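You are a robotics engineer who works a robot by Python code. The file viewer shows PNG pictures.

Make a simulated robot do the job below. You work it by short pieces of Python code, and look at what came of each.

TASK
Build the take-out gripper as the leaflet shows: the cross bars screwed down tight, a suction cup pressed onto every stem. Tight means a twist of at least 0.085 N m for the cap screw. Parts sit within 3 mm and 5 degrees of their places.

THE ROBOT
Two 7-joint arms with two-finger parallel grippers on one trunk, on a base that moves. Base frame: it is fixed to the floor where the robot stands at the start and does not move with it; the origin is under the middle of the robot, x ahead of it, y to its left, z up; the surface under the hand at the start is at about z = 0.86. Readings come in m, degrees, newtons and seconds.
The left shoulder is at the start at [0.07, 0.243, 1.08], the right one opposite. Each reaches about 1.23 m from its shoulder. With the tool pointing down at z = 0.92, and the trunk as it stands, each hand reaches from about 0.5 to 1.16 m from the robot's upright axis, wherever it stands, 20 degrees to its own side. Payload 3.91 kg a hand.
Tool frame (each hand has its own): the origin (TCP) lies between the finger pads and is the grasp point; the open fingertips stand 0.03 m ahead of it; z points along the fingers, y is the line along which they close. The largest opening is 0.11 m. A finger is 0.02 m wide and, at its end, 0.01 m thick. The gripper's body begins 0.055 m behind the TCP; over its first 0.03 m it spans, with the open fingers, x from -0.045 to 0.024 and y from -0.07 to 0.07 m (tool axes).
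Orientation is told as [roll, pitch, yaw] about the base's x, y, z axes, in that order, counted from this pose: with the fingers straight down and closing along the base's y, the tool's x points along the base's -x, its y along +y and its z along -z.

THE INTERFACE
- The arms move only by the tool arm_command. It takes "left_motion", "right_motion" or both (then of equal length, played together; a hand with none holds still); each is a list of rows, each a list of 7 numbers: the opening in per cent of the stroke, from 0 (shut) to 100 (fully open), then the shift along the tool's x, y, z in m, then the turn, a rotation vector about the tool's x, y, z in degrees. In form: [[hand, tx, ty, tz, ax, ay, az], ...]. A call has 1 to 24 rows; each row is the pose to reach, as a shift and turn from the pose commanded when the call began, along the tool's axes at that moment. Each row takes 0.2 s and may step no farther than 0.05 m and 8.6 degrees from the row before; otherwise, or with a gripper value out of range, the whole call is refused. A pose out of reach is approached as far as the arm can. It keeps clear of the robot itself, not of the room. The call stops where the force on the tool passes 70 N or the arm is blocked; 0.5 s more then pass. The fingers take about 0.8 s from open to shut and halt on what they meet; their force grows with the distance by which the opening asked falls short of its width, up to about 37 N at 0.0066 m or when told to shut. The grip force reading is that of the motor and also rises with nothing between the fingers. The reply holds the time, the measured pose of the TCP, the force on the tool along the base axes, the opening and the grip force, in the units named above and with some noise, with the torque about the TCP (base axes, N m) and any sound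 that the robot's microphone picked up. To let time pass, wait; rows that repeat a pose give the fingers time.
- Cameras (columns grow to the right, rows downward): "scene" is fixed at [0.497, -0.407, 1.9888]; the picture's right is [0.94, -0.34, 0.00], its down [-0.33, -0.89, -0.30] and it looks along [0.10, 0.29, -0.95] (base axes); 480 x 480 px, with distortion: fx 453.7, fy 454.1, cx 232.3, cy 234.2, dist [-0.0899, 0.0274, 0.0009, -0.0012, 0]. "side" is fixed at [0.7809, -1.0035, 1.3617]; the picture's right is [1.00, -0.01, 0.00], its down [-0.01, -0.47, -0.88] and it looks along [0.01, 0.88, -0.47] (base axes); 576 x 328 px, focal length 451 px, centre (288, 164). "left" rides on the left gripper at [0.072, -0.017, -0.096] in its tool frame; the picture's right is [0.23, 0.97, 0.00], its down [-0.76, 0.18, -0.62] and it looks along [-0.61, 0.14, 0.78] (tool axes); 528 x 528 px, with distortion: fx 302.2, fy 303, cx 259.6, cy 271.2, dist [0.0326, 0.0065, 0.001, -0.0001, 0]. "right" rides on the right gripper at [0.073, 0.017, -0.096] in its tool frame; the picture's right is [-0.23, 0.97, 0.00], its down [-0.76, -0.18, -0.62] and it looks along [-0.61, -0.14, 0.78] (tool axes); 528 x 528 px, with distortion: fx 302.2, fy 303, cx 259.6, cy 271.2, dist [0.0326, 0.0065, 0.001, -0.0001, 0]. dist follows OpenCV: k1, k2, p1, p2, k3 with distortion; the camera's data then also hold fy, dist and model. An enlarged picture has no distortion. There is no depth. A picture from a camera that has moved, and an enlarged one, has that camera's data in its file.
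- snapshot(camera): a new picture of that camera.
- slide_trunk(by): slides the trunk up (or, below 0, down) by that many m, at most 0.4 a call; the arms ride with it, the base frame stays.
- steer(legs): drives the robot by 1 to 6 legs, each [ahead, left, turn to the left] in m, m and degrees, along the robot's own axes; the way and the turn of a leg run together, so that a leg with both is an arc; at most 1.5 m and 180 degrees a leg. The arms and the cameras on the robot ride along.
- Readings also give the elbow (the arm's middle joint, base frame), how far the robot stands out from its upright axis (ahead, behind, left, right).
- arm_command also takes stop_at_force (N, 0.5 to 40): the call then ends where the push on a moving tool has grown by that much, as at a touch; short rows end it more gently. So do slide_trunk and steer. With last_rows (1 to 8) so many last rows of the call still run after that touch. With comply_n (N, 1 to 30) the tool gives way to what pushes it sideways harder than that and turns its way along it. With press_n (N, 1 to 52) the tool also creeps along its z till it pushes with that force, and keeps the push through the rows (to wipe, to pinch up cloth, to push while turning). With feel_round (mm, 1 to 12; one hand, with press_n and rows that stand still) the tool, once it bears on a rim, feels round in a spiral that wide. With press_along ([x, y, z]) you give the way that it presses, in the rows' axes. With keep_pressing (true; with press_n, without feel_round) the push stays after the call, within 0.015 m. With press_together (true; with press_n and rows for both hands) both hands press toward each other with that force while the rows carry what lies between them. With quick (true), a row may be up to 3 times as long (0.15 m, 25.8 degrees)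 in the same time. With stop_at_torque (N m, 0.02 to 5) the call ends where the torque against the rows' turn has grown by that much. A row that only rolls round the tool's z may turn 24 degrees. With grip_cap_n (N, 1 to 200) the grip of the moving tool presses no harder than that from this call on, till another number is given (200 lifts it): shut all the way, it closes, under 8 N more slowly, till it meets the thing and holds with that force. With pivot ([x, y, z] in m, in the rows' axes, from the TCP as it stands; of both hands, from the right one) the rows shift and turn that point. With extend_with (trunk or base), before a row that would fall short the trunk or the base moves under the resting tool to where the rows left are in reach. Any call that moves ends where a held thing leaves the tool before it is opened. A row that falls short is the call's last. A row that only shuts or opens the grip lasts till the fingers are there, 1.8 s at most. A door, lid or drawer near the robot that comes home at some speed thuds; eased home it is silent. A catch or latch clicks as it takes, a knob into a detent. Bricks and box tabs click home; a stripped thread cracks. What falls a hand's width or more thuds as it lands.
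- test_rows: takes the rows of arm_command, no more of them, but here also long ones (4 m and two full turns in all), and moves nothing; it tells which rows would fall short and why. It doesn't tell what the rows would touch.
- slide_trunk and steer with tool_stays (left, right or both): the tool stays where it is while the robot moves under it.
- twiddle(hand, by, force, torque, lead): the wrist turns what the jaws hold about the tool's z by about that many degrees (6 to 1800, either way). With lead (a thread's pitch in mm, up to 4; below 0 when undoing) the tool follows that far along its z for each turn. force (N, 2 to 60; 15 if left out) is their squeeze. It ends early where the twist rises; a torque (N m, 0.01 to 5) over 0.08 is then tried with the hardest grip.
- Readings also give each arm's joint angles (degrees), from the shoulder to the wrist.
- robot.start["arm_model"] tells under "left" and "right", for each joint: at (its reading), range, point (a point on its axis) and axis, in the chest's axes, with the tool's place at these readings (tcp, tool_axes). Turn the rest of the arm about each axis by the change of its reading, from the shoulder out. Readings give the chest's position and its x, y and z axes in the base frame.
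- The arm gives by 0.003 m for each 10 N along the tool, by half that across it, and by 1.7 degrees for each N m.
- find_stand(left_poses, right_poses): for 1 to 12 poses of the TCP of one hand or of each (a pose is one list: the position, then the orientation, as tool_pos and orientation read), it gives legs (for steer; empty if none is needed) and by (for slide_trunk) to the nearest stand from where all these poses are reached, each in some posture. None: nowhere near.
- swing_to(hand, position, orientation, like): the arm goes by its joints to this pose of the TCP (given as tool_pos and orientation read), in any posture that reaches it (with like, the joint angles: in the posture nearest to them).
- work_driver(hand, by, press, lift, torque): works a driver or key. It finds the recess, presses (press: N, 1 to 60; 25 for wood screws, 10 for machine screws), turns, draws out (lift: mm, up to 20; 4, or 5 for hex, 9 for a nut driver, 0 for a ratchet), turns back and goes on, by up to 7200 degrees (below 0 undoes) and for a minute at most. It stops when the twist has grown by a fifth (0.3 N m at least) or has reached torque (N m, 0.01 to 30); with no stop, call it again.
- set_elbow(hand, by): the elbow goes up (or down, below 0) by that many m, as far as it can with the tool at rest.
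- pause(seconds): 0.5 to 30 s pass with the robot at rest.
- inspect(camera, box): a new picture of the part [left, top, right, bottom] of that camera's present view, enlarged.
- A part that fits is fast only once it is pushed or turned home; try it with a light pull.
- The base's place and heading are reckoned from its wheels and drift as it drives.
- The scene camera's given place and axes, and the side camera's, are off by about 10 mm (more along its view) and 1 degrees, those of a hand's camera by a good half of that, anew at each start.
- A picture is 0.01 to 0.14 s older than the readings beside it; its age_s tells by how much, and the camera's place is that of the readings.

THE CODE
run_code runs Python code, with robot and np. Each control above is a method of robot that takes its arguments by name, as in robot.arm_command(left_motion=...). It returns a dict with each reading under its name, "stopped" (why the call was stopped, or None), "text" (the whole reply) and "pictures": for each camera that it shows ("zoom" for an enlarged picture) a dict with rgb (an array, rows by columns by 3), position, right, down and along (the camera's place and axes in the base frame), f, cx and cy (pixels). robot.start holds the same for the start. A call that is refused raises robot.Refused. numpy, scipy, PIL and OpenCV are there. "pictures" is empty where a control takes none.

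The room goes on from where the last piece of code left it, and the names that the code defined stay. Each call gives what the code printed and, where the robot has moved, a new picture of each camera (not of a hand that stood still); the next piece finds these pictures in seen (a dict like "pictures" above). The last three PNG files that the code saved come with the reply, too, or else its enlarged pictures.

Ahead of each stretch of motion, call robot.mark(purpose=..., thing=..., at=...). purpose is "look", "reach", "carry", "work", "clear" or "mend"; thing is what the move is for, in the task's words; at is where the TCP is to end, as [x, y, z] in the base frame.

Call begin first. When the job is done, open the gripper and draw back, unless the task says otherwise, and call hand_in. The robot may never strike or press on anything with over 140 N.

Request:
begin()

```text
The code runs in /workdir/runs/start0.
time_s: 0.0
left_tool_pos: [0.599, 0.2268, 1.1528]
left_orientation: [0.0, -0.1, 0.0]
left_ft_force: [0.9, -0.1, -0.1]
left_wrist_torque: [0.03, -0.01, -0.01]
left_width: 0.1101
left_gripper_force: 0.1
left_joint angles: [97.8, 52.6, -66.2, 120.3, 109.9, -112.7, 72.7]
left_elbow: [0.4175, 0.6542, 1.1405]
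right_tool_pos: [0.8078, -0.3936, 1.1959]
right_orientation: [0.0, 0.0, 0.0]
right_ft_force: [0.9, -0.2, 0.4]
right_wrist_torque: [-0.01, -0.02, 0.03]
right_width: 0.11
right_gripper_force: 0.1
right_joint angles: [103.2, 51.5, -74.8, 87.2, -82.6, 115.4, -141.6]
right_elbow: [0.4204, -0.6449, 1.1724]
trunk travel left (down, up): [-0.525, 0.415]
robot x, y, heading: [0.0053, 0.0004, 0.1]
stands out: [0.876, 0.27, 0.741, 0.735]
chest position: [0.0104, -0.001, 1.0787]
chest axes: [[1.0, 0.0, -0.0093], [0.0, 1.0, 0.0005], [0.0093, -0.0005, 1.0]]
at 0 s; pictures: scene, right, left, side
```

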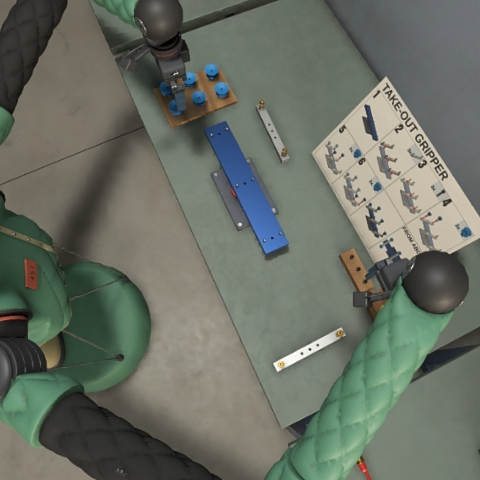

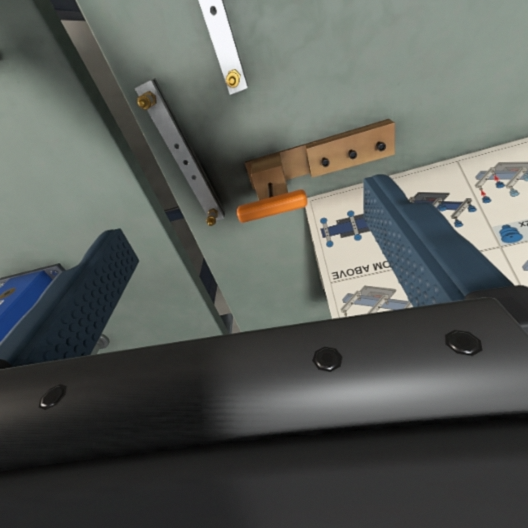

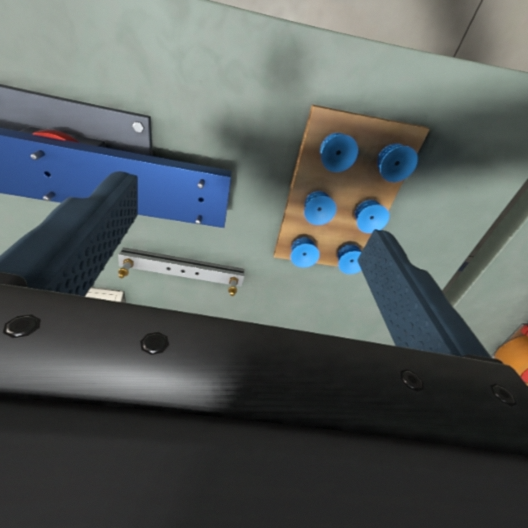

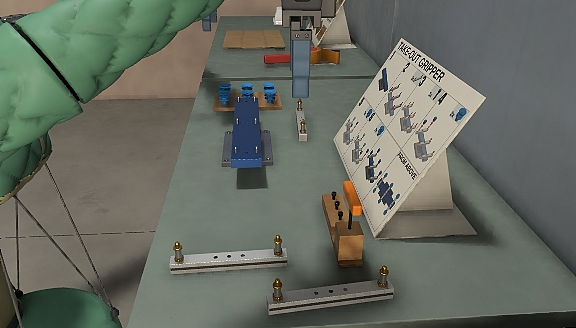

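```python
from PIL import Image
import os
def save(p,name):
    Image.fromarray(np.asarray(p['rgb']).astype('uint8')).save(name)
print(robot.start.keys())
for k,v in robot.start['pictures'].items():
    print(k,{a:b for a,b in v.items() if a!='rgb'})
r=robot.inspect(camera='scene',box=[310,70,480,270]); z1=r['pictures']['zoom']; save(z1,'a.png'); print({a:b for a,b in z1.items() if a!='rgb'},z1['rgb'].shape)
r=robot.inspect(camera='side',box=[325,30,495,245]); z2=r['pictures']['zoom']; save(z2,'b.png')
print(robot.start['arm_model'])
```

```text
dict_keys(['stopped', 'text', 'time_s', 'left_tool_pos', 'left_orientation', 'left_ft_force', 'left_wrist_torque', 'left_width', 'left_gripper_force', 'left_joint angles', 'left_elbow', 'right_tool_pos', 'right_orientation', 'right_ft_force', 'right_wrist_torque', 'right_width', 'right_gripper_force', 'right_joint angles', 'right_elbow', 'trunk travel left (down, up)', 'robot x, y, heading', 'stands out', 'chest position', 'chest axes', 'pictures', 'arm_model'])
scene {'position': array([ 0.497 , -0.407 ,  1.9888]), 'right': array([ 0.9389, -0.3441,  0.    ]), 'down': array([-0.3277, -0.8943, -0.3047]), 'along': array([ 0.1048,  0.2861, -0.9524]), 'f': 453.7, 'cx': 232.3, 'cy': 234.2, 'fy': 454.1, 'dist': array([-0.0899,  0.0274,  0.0009, -0.0012,  0.    ]), 'model': 'radial', 'age_s': 0.131}
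right {'position': array([ 0.7364, -0.3766,  1.2911]), 'right': array([ 2.259e-01,  9.741e-01, -5.000e-04]), 'down': array([ 0.7621, -0.1764,  0.623 ]), 'along': array([ 0.6067, -0.1412, -0.7822]), 'f': 302.2, 'cx': 259.6, 'cy': 271.2, 'fy': 303.0, 'dist': array([ 0.0326,  0.0065,  0.001 , -0.0001,  0.    ]), 'model': 'radial', 'age_s': 0.12}
left {'position': array([0.5268, 0.2102, 1.2474]), 'right': array([-0.228 ,  0.9736,  0.0019]), 'down': array([0.7624, 0.1773, 0.6223]), 'along': array([ 0.6056,  0.1434, -0.7828]), 'f': 302.2, 'cx': 259.6, 'cy': 271.2, 'fy': 303.0, 'dist': array([ 0.0326,  0.0065,  0.001 , -0.0001,  0.    ]), 'model': 'radial', 'age_s': 0.12}
side {'position': array([ 0.7809, -1.0035,  1.3617]), 'right': array([ 0.9999, -0.0125,  0.    ]), 'down': array([-0.0059, -0.47  , -0.8826]), 'along': array([ 0.011 ,  0.8826, -0.47  ]), 'f': 450.6, 'cx': 288.0, 'cy': 164.0, 'age_s': 0.121}
{'position': array([ 0.497 , -0.407 ,  1.9888]), 'right': array([ 0.9389, -0.3441,  0.    ]), 'down': array([-0.3277, -0.8943, -0.3047]), 'along': array([ 0.1048,  0.2861, -0.9524]), 'f': 1050.2, 'cx': -128.7, 'cy': 395.1, 'age_s': 0.131} (480, 480, 3)
{'left': {'at': [97.77, 52.61, -66.23, 120.28, 109.94, -112.73, 72.67], 'range': [[-66.0, 170.0], [-23.0, 147.0], [-147.0, 147.0], [2.0, 144.0], [-164.0, 164.0], [-115.0, 115.0], [-172.0, 172.0]], 'point': [[0.0599, 0.1564, 0.0012], [0.0599, 0.243, 0.0012], [0.1574, 0.372, 0.0153], [0.4095, 0.6521, 0.0671], [0.4839, 0.5266, 0.1419], [0.5749, 0.2277, 0.2747], [0.5759, 0.2277, 0.2197]], 'axis': [[0.0, -1.0, 0.0005], [-0.1444, 0.0005, 0.9895], [-0.6009, -0.7945, -0.0873], [0.4491, -0.2452, -0.8592], [-0.268, 0.8804, -0.3913], [-0.9544, -0.2981, -0.0169], [-0.0178, 0.0001, 0.9998]], 'slides': [False, False, False, False, False,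 False, False], 'tcp': [0.5783, 0.2277, 0.0847], 'tool_axes': [[-0.9998, -0.0002, -0.0178], [-0.0002, 1.0, -0.0002], [0.0178, -0.0001, -0.9998]]}, 'right': {'at': [103.21, 51.49, -74.79, 87.17, -82.64, 115.39, -141.59], 'range': [[-66.0, 170.0], [-23.0, 147.0], [-147.0, 147.0], [2.0, 144.0], [-164.0, 164.0], [-115.0, 115.0], [-172.0, 172.0]], 'point': [[0.0599, -0.1553, 0.0014], [0.0599, -0.242, 0.0014], [0.1581, -0.3689, 0.0255], [0.412, -0.6428, 0.0977], [0.545, -0.5831, 0.1728], [0.7827, -0.3924, 0.3224], [0.7837, -0.3925, 0.2674]], 'axis': [[0.0, -1.0, 0.0005], [0.2375, -0.0005, -0.9714], [0.6049, -0.7824, 0.1483], [-0.4286, -0.1629, 0.8887], [0.7002, 0.5618, 0.4406], [-0.6212, 0.7836, -0.0118], [0.0176, -0.0011, -0.9998]], 'slides': [False, False, False, False, False, False, False], 'tcp': [0.7861, -0.3926, 0.1324], 'tool_axes': [[-0.9998, 0.0, -0.0176], [0.0, 1.0, -0.0011], [0.0176, -0.0011, -0.9998]]}}
at 0 s; pictures: a.png, b.png
```

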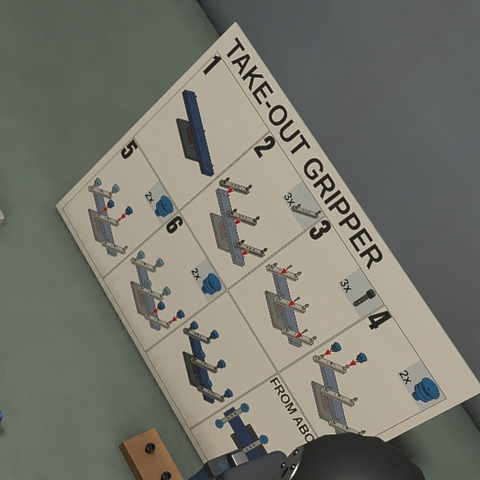

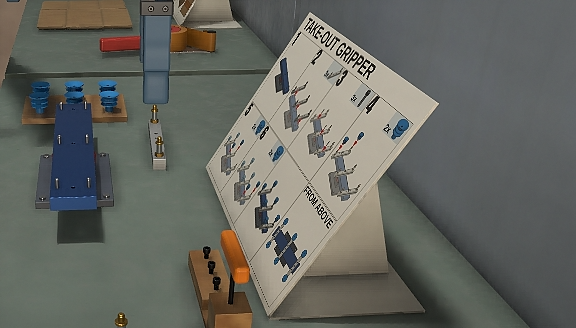

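```python
import cv2
def zoom(cam,box,name=None,scale=1):
    r=robot.inspect(camera=cam,box=box); z=r['pictures']['zoom']
    if name:
        im=np.asarray(z['rgb']).astype('uint8')
        if scale!=1: im=cv2.resize(im,None,fx=scale,fy=scale,interpolation=cv2.INTER_CUBIC)
        Image.fromarray(im).save(name)
    return z
za=zoom('scene',[350,90,430,170],'a.png',2)
zb=zoom('scene',[385,155,475,245],'b.png',2)
zc=zoom('scene',[315,135,405,225],'c.png',2)
```

```text
at 0 s; pictures: a.png, b.png, c.png
```

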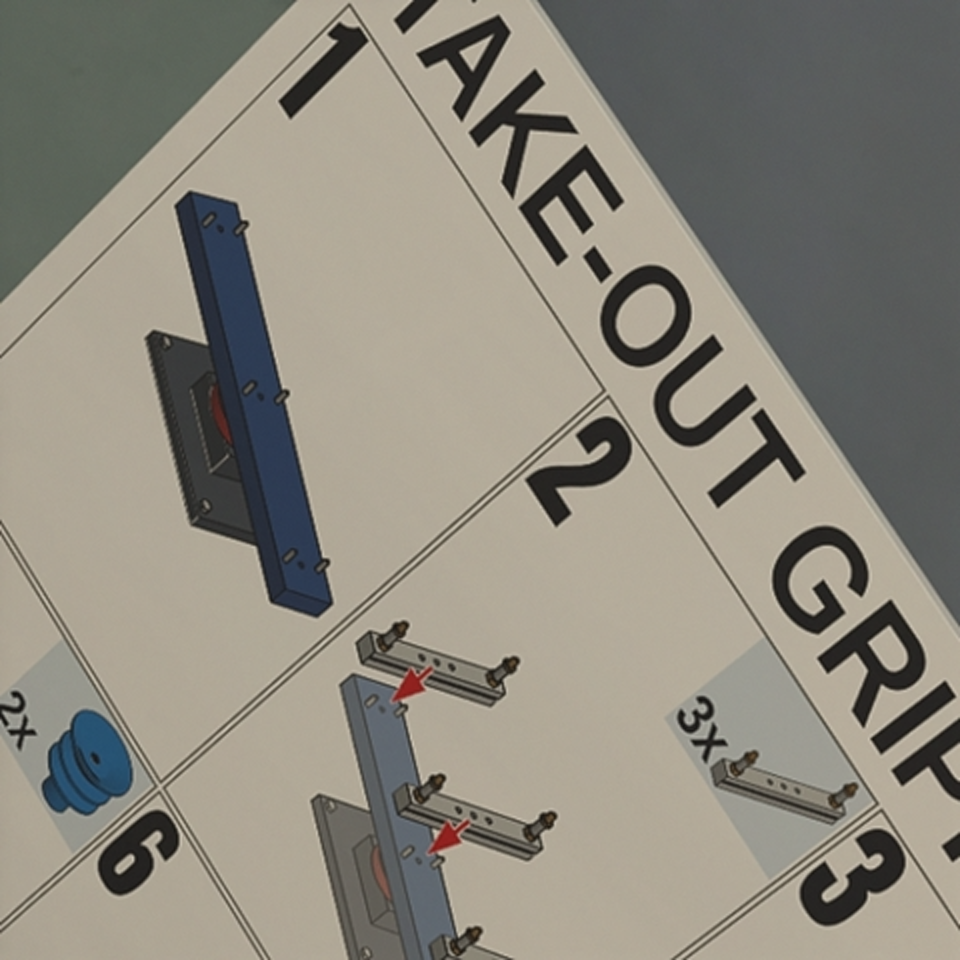

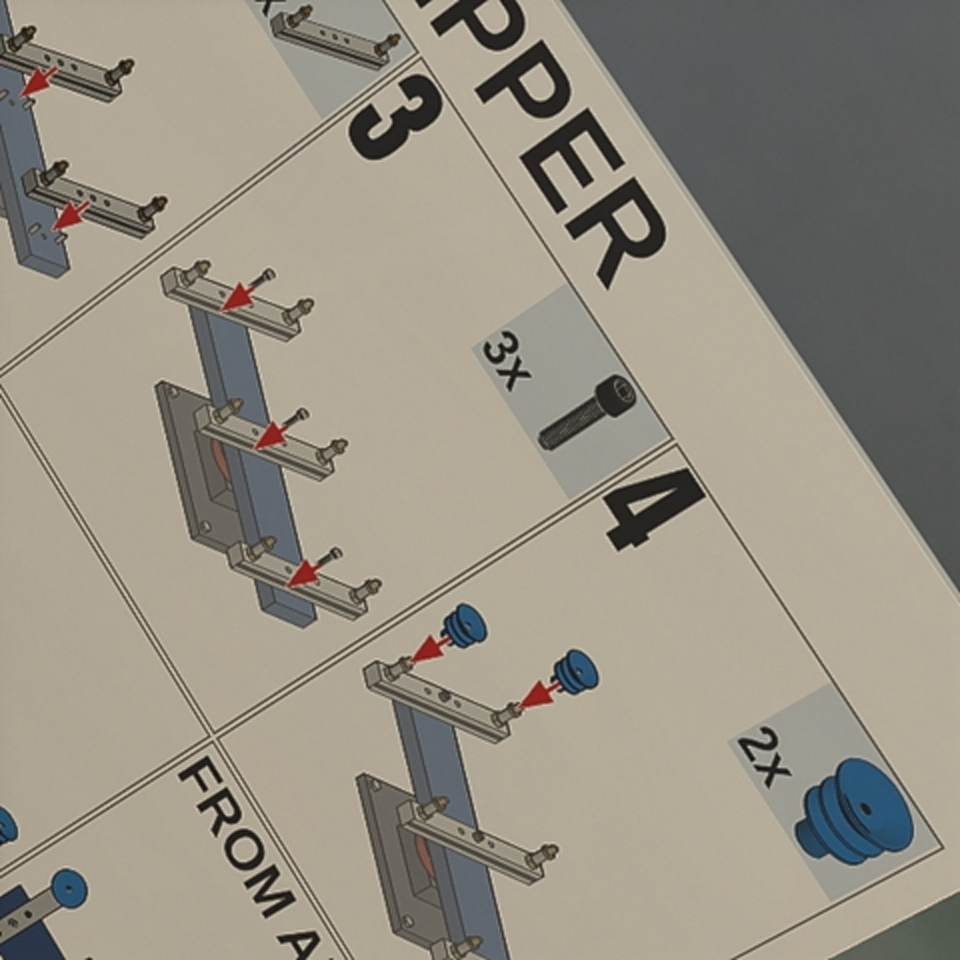

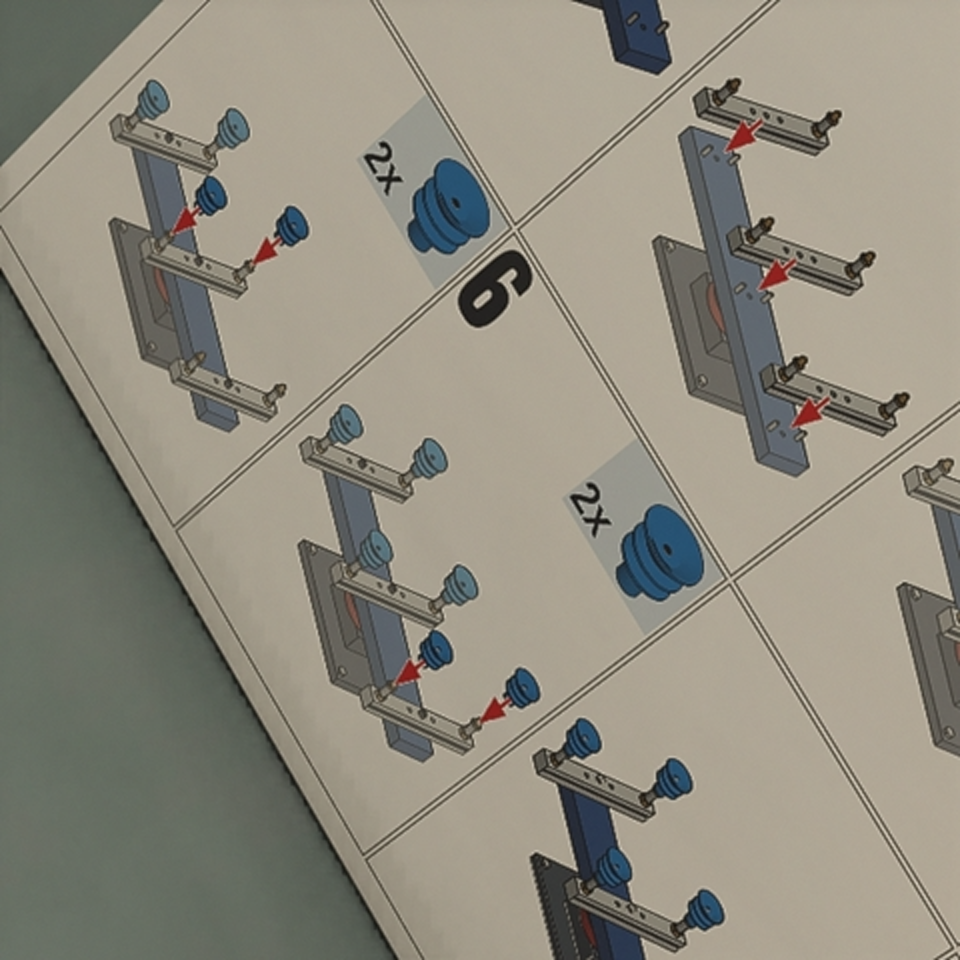

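```python
za=zoom('scene',[170,110,320,260],'a.png',2)
zb=zoom('scene',[265,235,405,375],'b.png',2)
zc=zoom('scene',[145,45,245,145],'c.png',2)
```

```text
at 0 s; pictures: a.png, b.png, c.png
```

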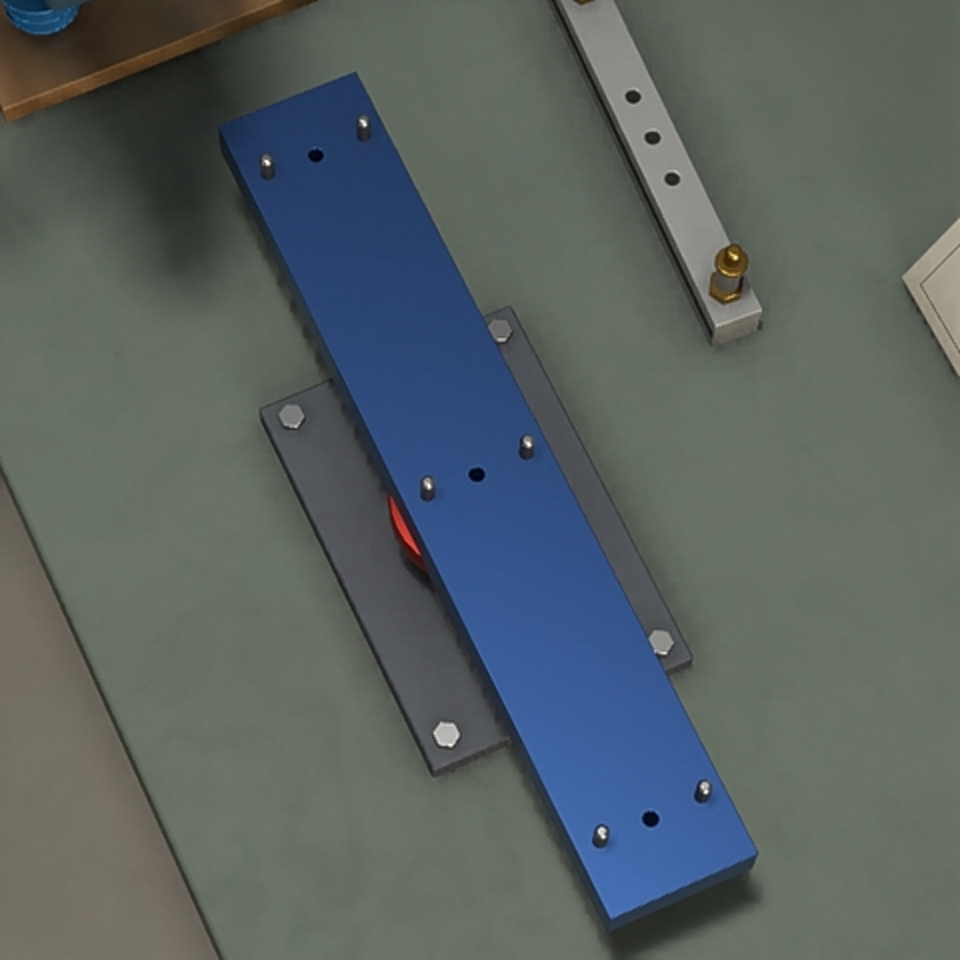

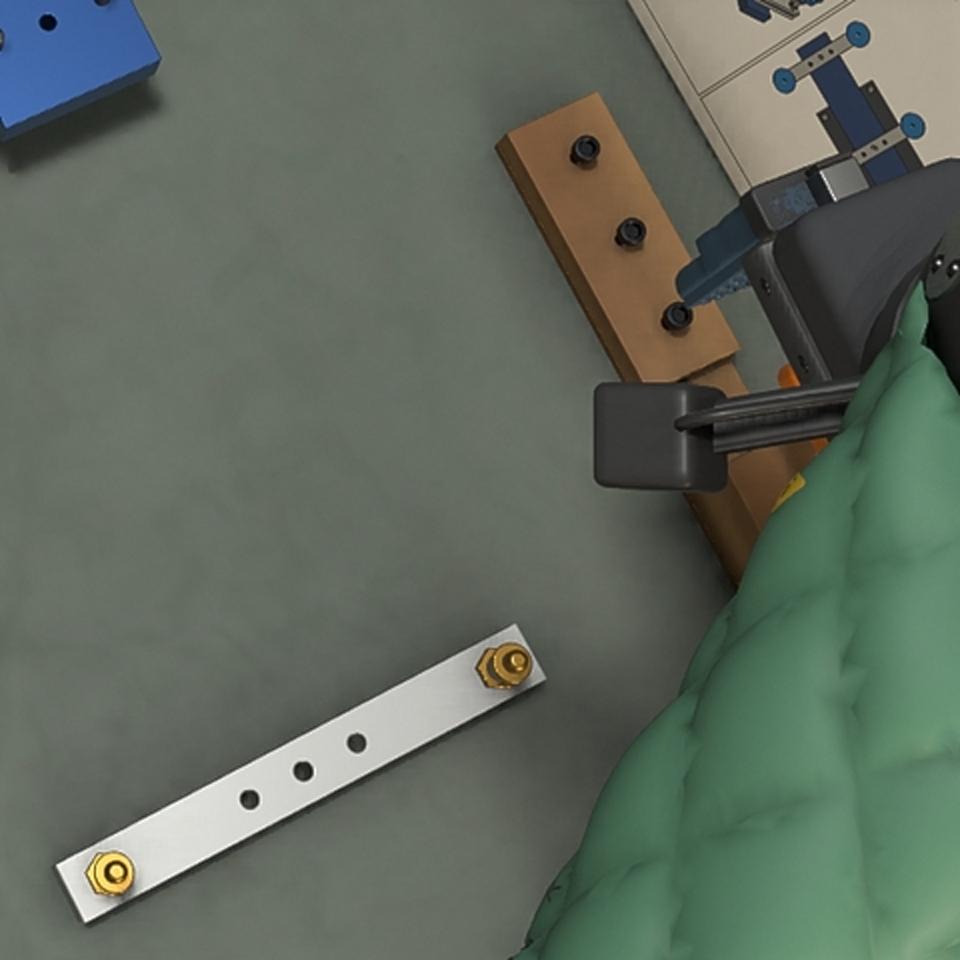

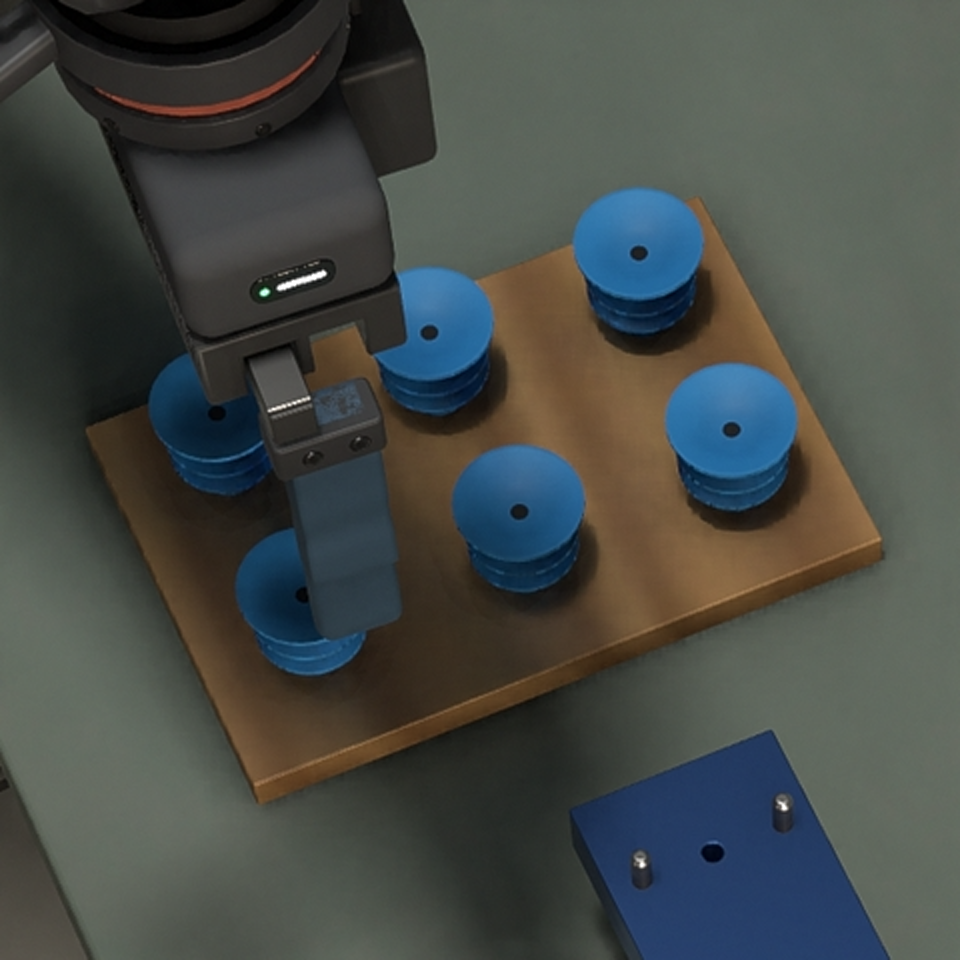

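```python
za=zoom('side',[205,70,325,180],'a.png',2)
zb=zoom('side',[290,170,410,275],'b.png',2)
zc=zoom('side',[160,220,400,328],'c.png',2)
```

```text
at 0 s; pictures: a.png, b.png, c.png
```

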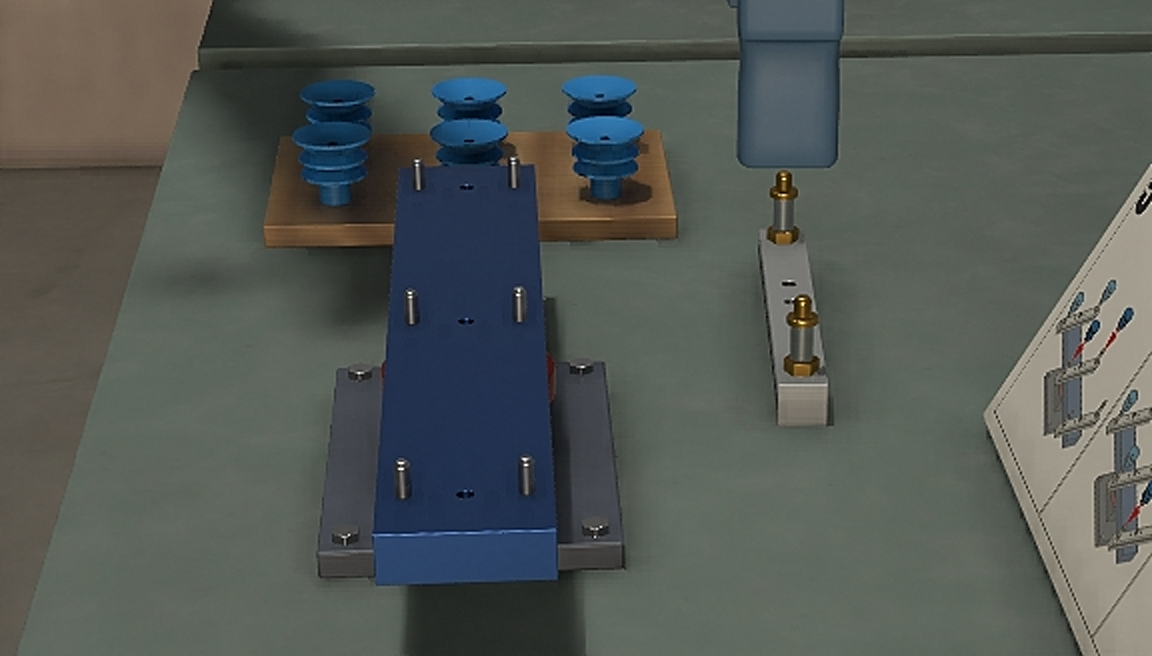

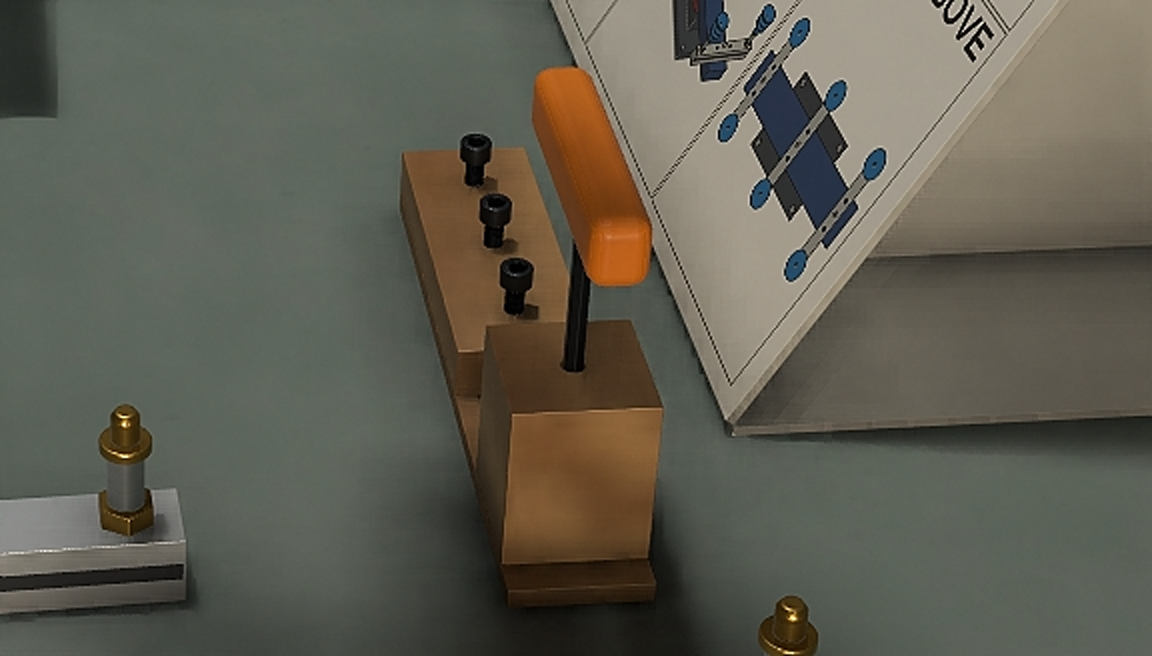

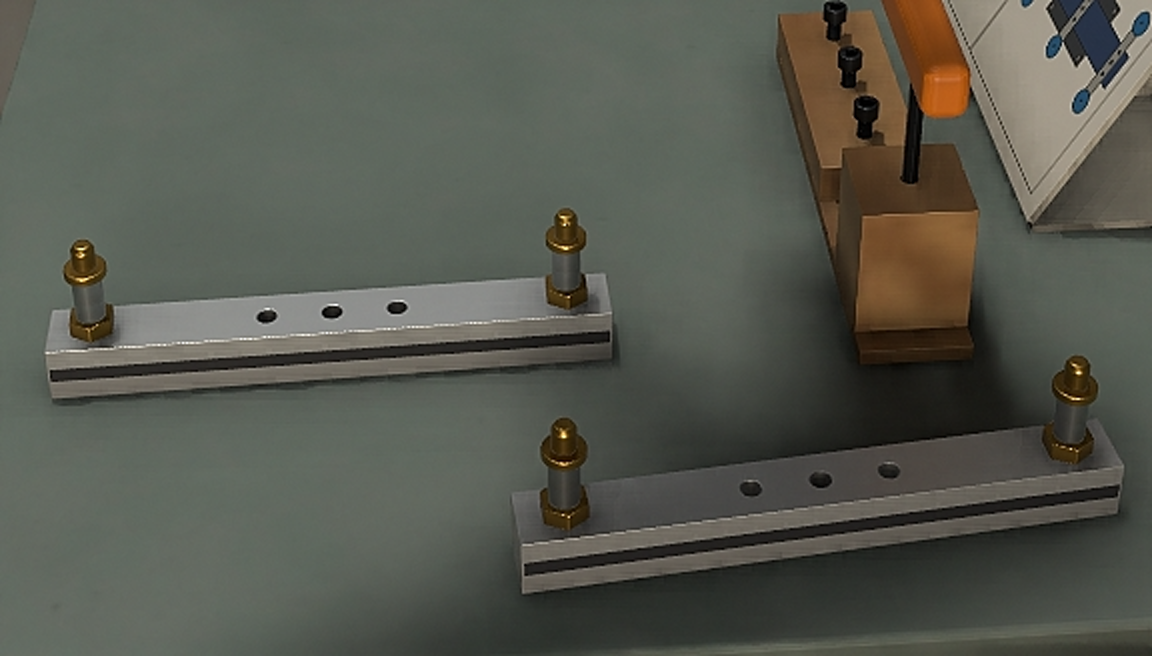

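```python
za=zoom('right',[220,90,410,280],'a.png',2)
zb=zoom('left',[265,90,445,280],'b.png',2)
zc=zoom('left',[0,70,260,330],'c.png',2)
```

```text
at 0 s; pictures: a.png, b.png, c.png
```

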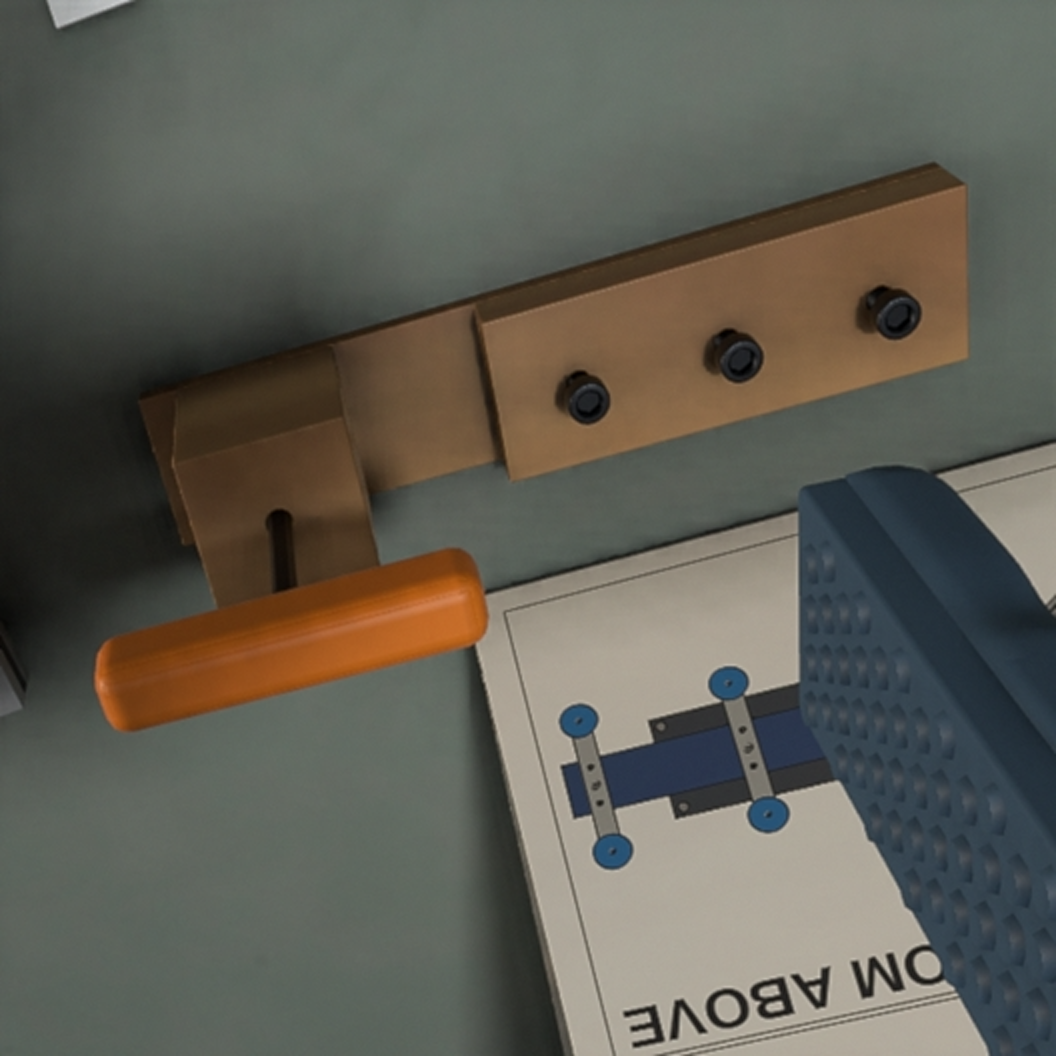

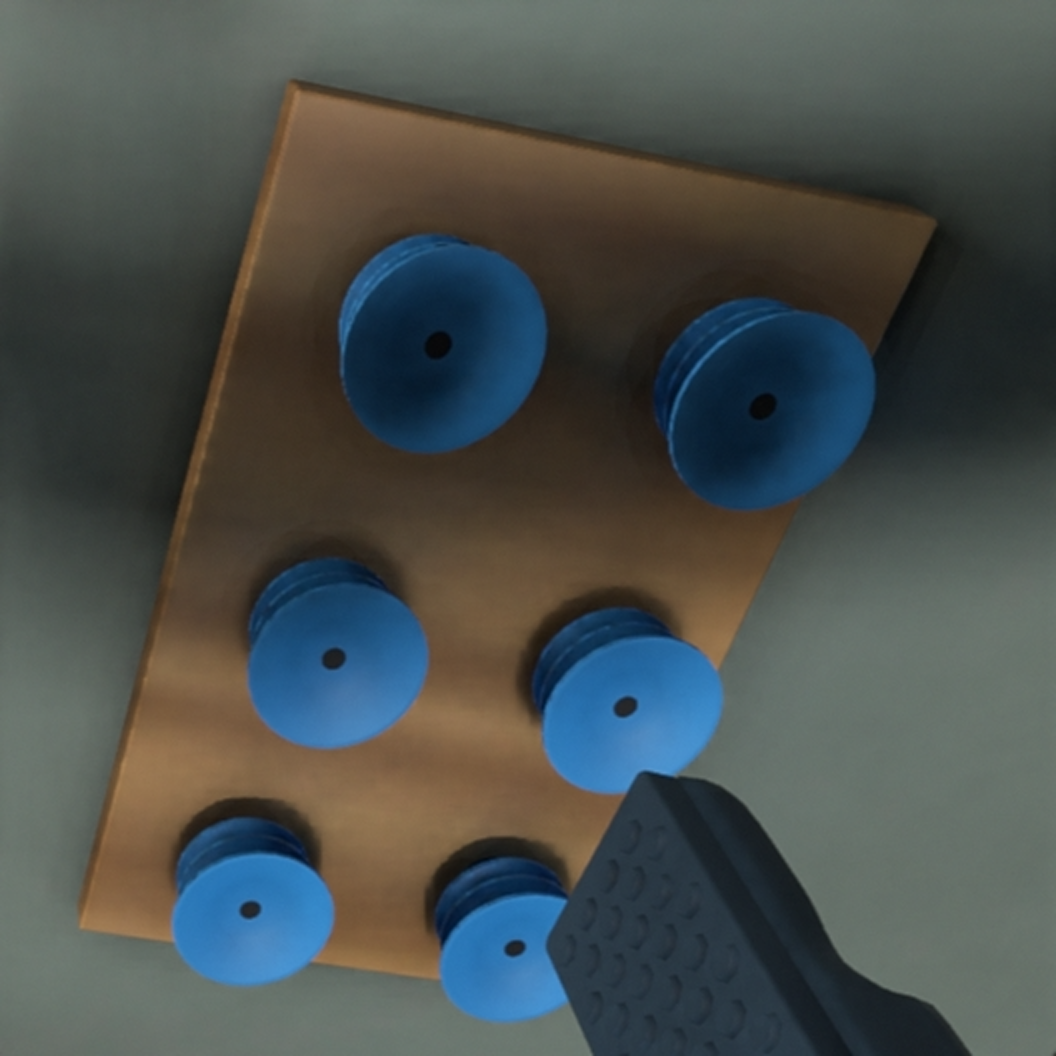

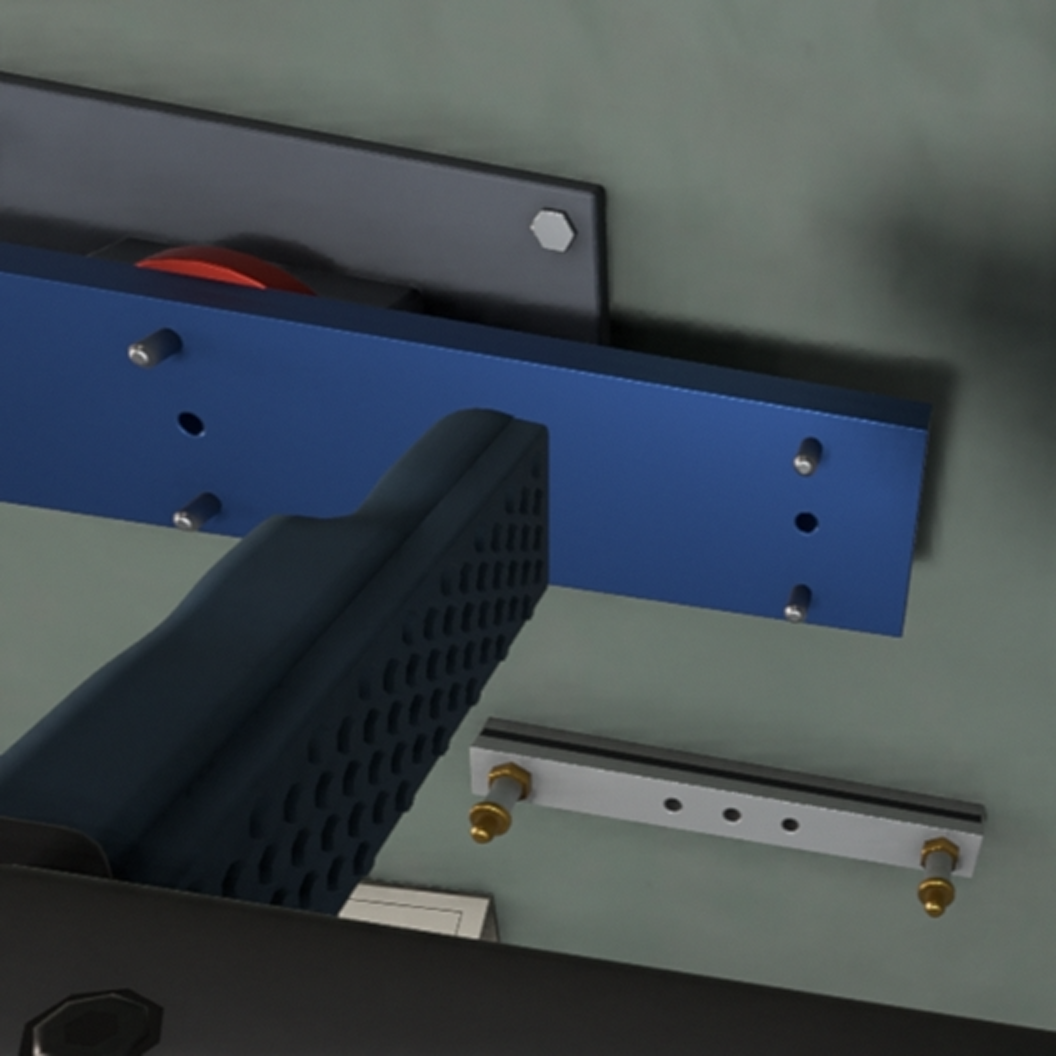

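```python
from scipy.spatial.transform import Rotation as Rot
from scipy.optimize import least_squares
np.set_printoptions(precision=4,suppress=True,linewidth=160)
def camR(p):
    M=np.array([p['right'],p['down'],p['along']],float).T
    U,S,Vt=np.linalg.svd(M); return U@Vt
def ray_c(p,u,v):
    if 'dist' in p and p['dist'] is not None:
        K=np.array([[p['f'],0,p['cx']],[0,p.get('fy',p['f']),p['cy']],[0,0,1.]])
        x,y=cv2.undistortPoints(np.array([[[u,v]]],float),K,np.array(p['dist'],float))[0,0]
    else:
        x,y=(u-p['cx'])/p['f'],(v-p['cy'])/p.get('fy',p['f'])
    return np.array([x,y,1.])
def proj_raw(p,P,R=None,C=None):
    R=camR(p) if R is None else R; C=np.array(p['position']) if C is None else C
    q=R.T@(np.array(P)-C); x,y=q[0]/q[2],q[1]/q[2]
    if 'dist' in p and p['dist'] is not None:
        k1,k2,p1,p2,k3=p['dist']; r2=x*x+y*y; s=1+k1*r2+k2*r2*r2+k3*r2**3
        x,y=x*s+2*p1*x*y+p2*(r2+2*x*x), y*s+p1*(r2+2*y*y)+2*p2*x*y
    return np.array([p['cx']+p['f']*x,p['cy']+p.get('fy',p['f'])*y])
def tri_raw(obs):
    A=np.zeros((3,3));b=np.zeros(3)
    for p,u,v in obs:
        d=camR(p)@ray_c(p,u,v); d/=np.linalg.norm(d); M=np.eye(3)-np.outer(d,d); A+=M; b+=M@p['position']
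    P=np.linalg.solve(A,b); return P,[np.round(proj_raw(p,P)-[u,v],1) for p,u,v in obs]
S=robot.start['pictures']
for n,o in dict(H1=[(S['scene'],219,134),(S['side'],253.5,101),(S['left'],200.5,199)],
  H2=[(S['scene'],244,184),(S['side'],253.5,112),(S['left'],47,174)],
  H3=[(S['scene'],271.5,238),(S['side'],253,132)],
  A=[(S['scene'],272,131.5),(S['left'],182,270.5)],
  B=[(S['scene'],310,349),(S['side'],229,262),(S['right'],213,9)],
  C=[(S['side'],331,290.5),(S['right'],185,162)],
  S1=[(S['scene'],352,257),(S['side'],339.5,193),(S['right'],381,146)],
  ).items(): print(n,*tri_raw(o))
for i in range(3):
    r=robot.snapshot(camera='right'); p=r['pictures']['right']; print(p['position'],p['along'],p['right'],r.keys())
```

```text
H1 [0.6881 0.1834 0.9277] [array([ 4.4, -0.5]), array([-4.3,  0.2]), array([3.2, 1. ])]
H2 [0.6945 0.0272 0.9472] [array([ 2.7, -3.9]), array([-6. ,  3.8]), array([-3. ,  6.3])]
H3 [ 0.7054 -0.1394  0.9737] [array([ 4.9, -3.1]), array([-6.2,  1.8])]
A [0.8221 0.162  0.8962] [array([ 0.2, -0.3]), array([-0.3, -0.6])]
B [ 0.7003 -0.4156  0.8644] [array([2.3, 2.4]), array([ 6.3, -0.2]), array([  1.5, -19.3])]
C [ 0.8498 -0.505   0.8839] [array([-0.5,  0.1]), array([0.2, 0.6])]
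S1 [ 0.8872 -0.2436  0.8871] [array([3.1, 1.7]), array([-2.7,  1.8]), array([ 7.4, -1. ])]
[ 0.7364 -0.3766  1.2911] [ 0.6067 -0.1412 -0.7822] [ 0.2259  0.9741 -0.0005] dict_keys(['stopped', 'text', 'taken', 'pictures'])
[ 0.7364 -0.3766  1.2911] [ 0.6067 -0.1412 -0.7822] [ 0.2259  0.9741 -0.0005] dict_keys(['stopped', 'text', 'taken', 'pictures'])
[ 0.7364 -0.3766  1.2911] [ 0.6067 -0.1412 -0.7822] [ 0.2259  0.9741 -0.0005] dict_keys(['stopped', 'text', 'taken', 'pictures'])
at 0 s; pictures: none, as the robot has not moved
```

```python
PICS={}   # id -> dict(pic, cam, station)
OBS=[]    # (pic id, point name, u, v)
STN={'scene':0,'side':0,'left':0,'right':0}
SIZE={'scene':(480,480),'side':(576,328),'left':(528,528),'right':(528,528)}
def zp(cam,box,id):
    z=robot.inspect(camera=cam,box=[int(round(b)) for b in box])['pictures']['zoom']
    z=dict(z); z['cam']=cam; z['stn']=(cam,STN[cam]); PICS[id]=z; return z
def show(id,name,scale=2,marks=None,grid=False,gain=1.0):
    im=np.clip(np.asarray(PICS[id]['rgb']).astype(float)*gain,0,255).astype('uint8')
    im=cv2.resize(im,None,fx=scale,fy=scale,interpolation=cv2.INTER_CUBIC)
    for m in (marks or []):
        x,y=int(round((m[1]+.5)*scale-.5)),int(round((m[2]+.5)*scale-.5))
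        cv2.drawMarker(im,(x,y),(255,0,0),cv2.MARKER_CROSS,9,1); cv2.putText(im,m[0],(x+8,y-8),0,0.45,(255,255,0),1)
    Image.fromarray(im).save(name)
zp('scene',[190,105,270,185],'sc1'); zp('scene',[215,175,295,255],'sc2'); zp('scene',[235,92,315,172],'sc3')
show('sc1','a.png');show('sc2','b.png');show('sc3','c.png')
for k in ['sc1','sc2','sc3']: print({a:b for a,b in PICS[k].items() if a in('f','cx','cy','along')})
```

```text
{'along': array([ 0.1048,  0.2861, -0.9524]), 'f': 2689.2, 'cx': 253.4, 'cy': 771.8}
{'along': array([ 0.1048,  0.2861, -0.9524]), 'f': 2712.7, 'cx': 103.7, 'cy': 355.2}
{'along': array([ 0.1048,  0.2861, -0.9524]), 'f': 2666.1, 'cx': -14.5, 'cy': 846.1}
at 0 s; pictures: a.png, b.png, c.png
```

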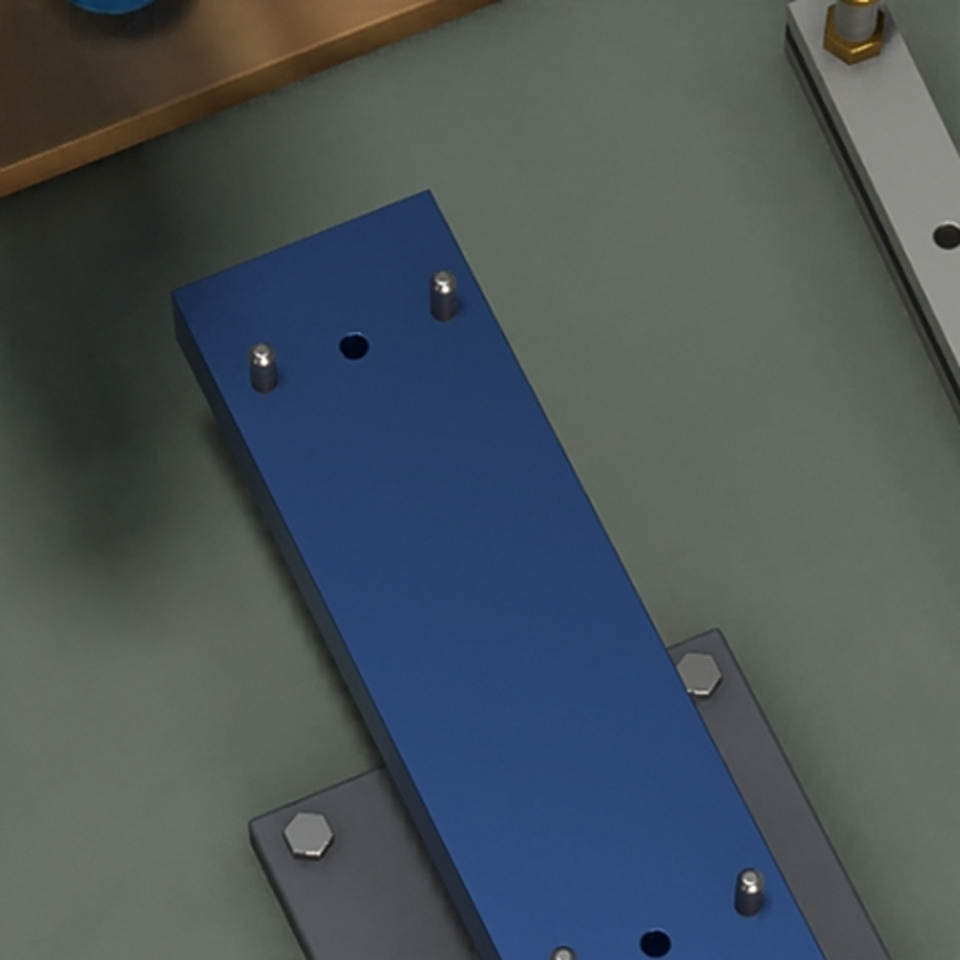

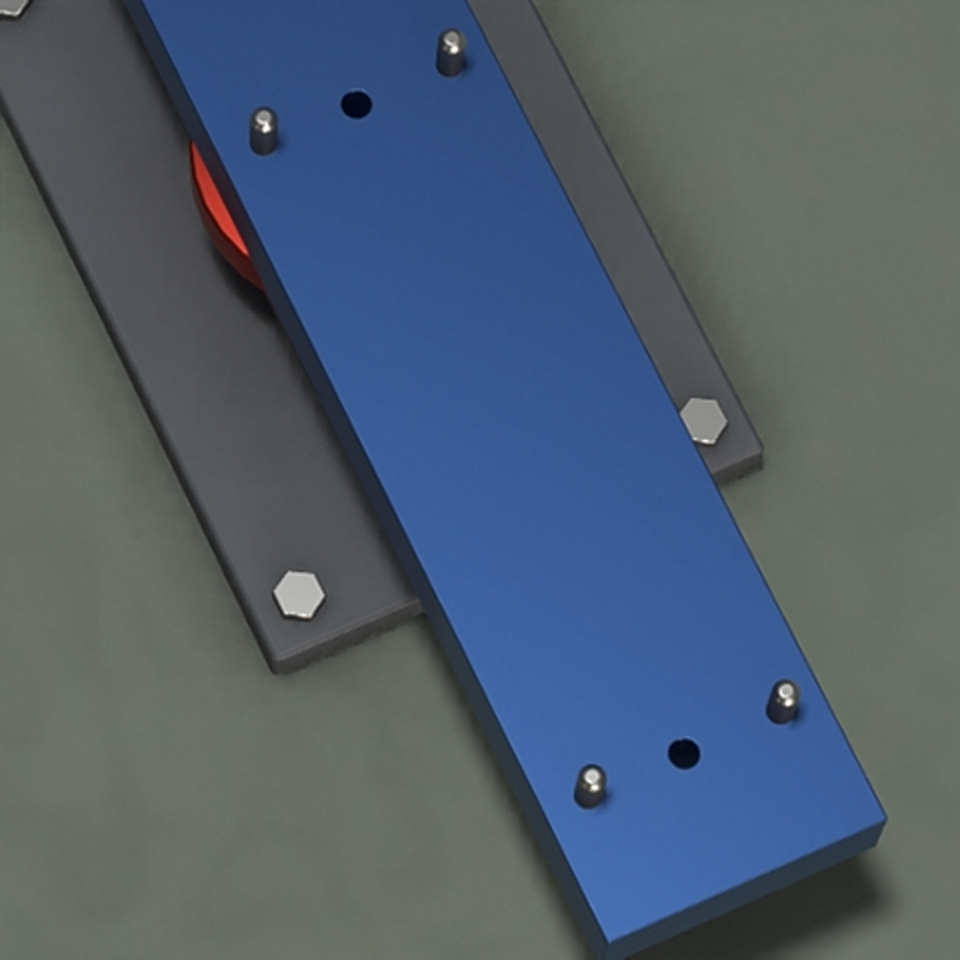

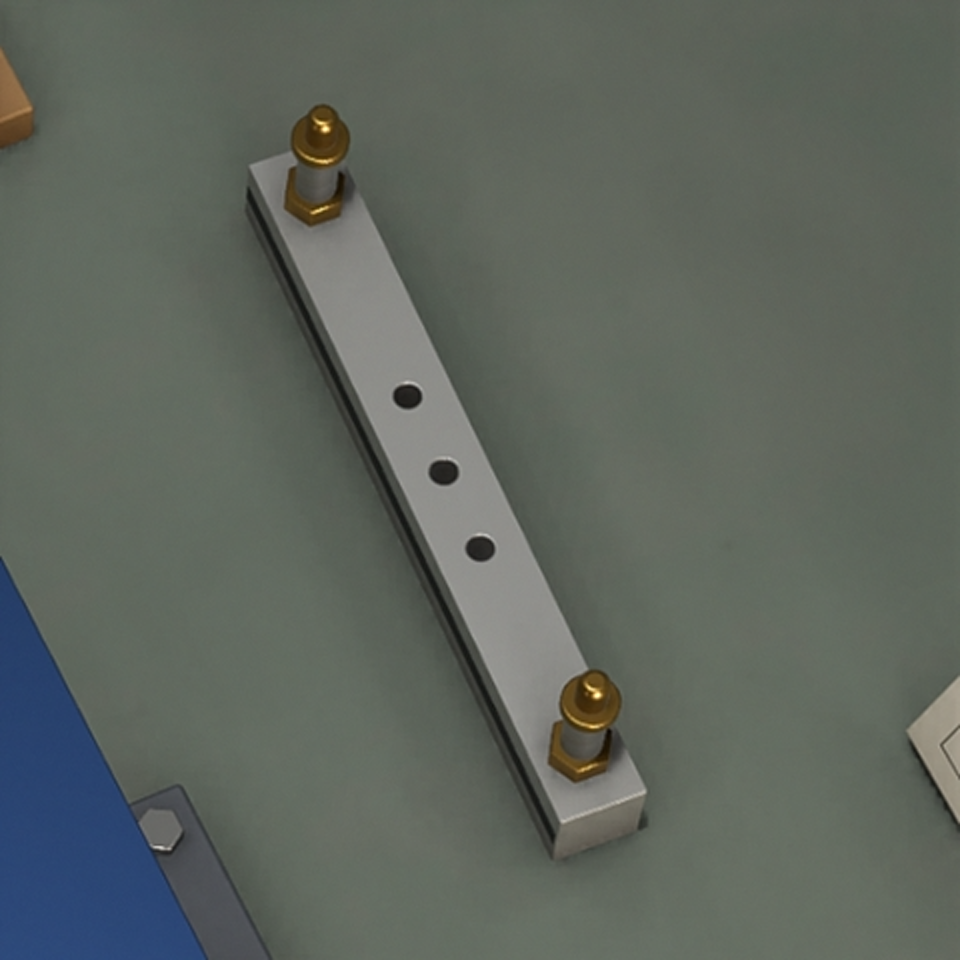

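```python
zp('scene',[270,308,350,388],'sc4'); zp('scene',[320,235,400,315],'sc5'); zp('scene',[155,52,235,132],'sc6')
show('sc4','a.png');show('sc5','b.png');show('sc6','c.png')
```

```text
at 0 s; pictures: a.png, b.png, c.png
```

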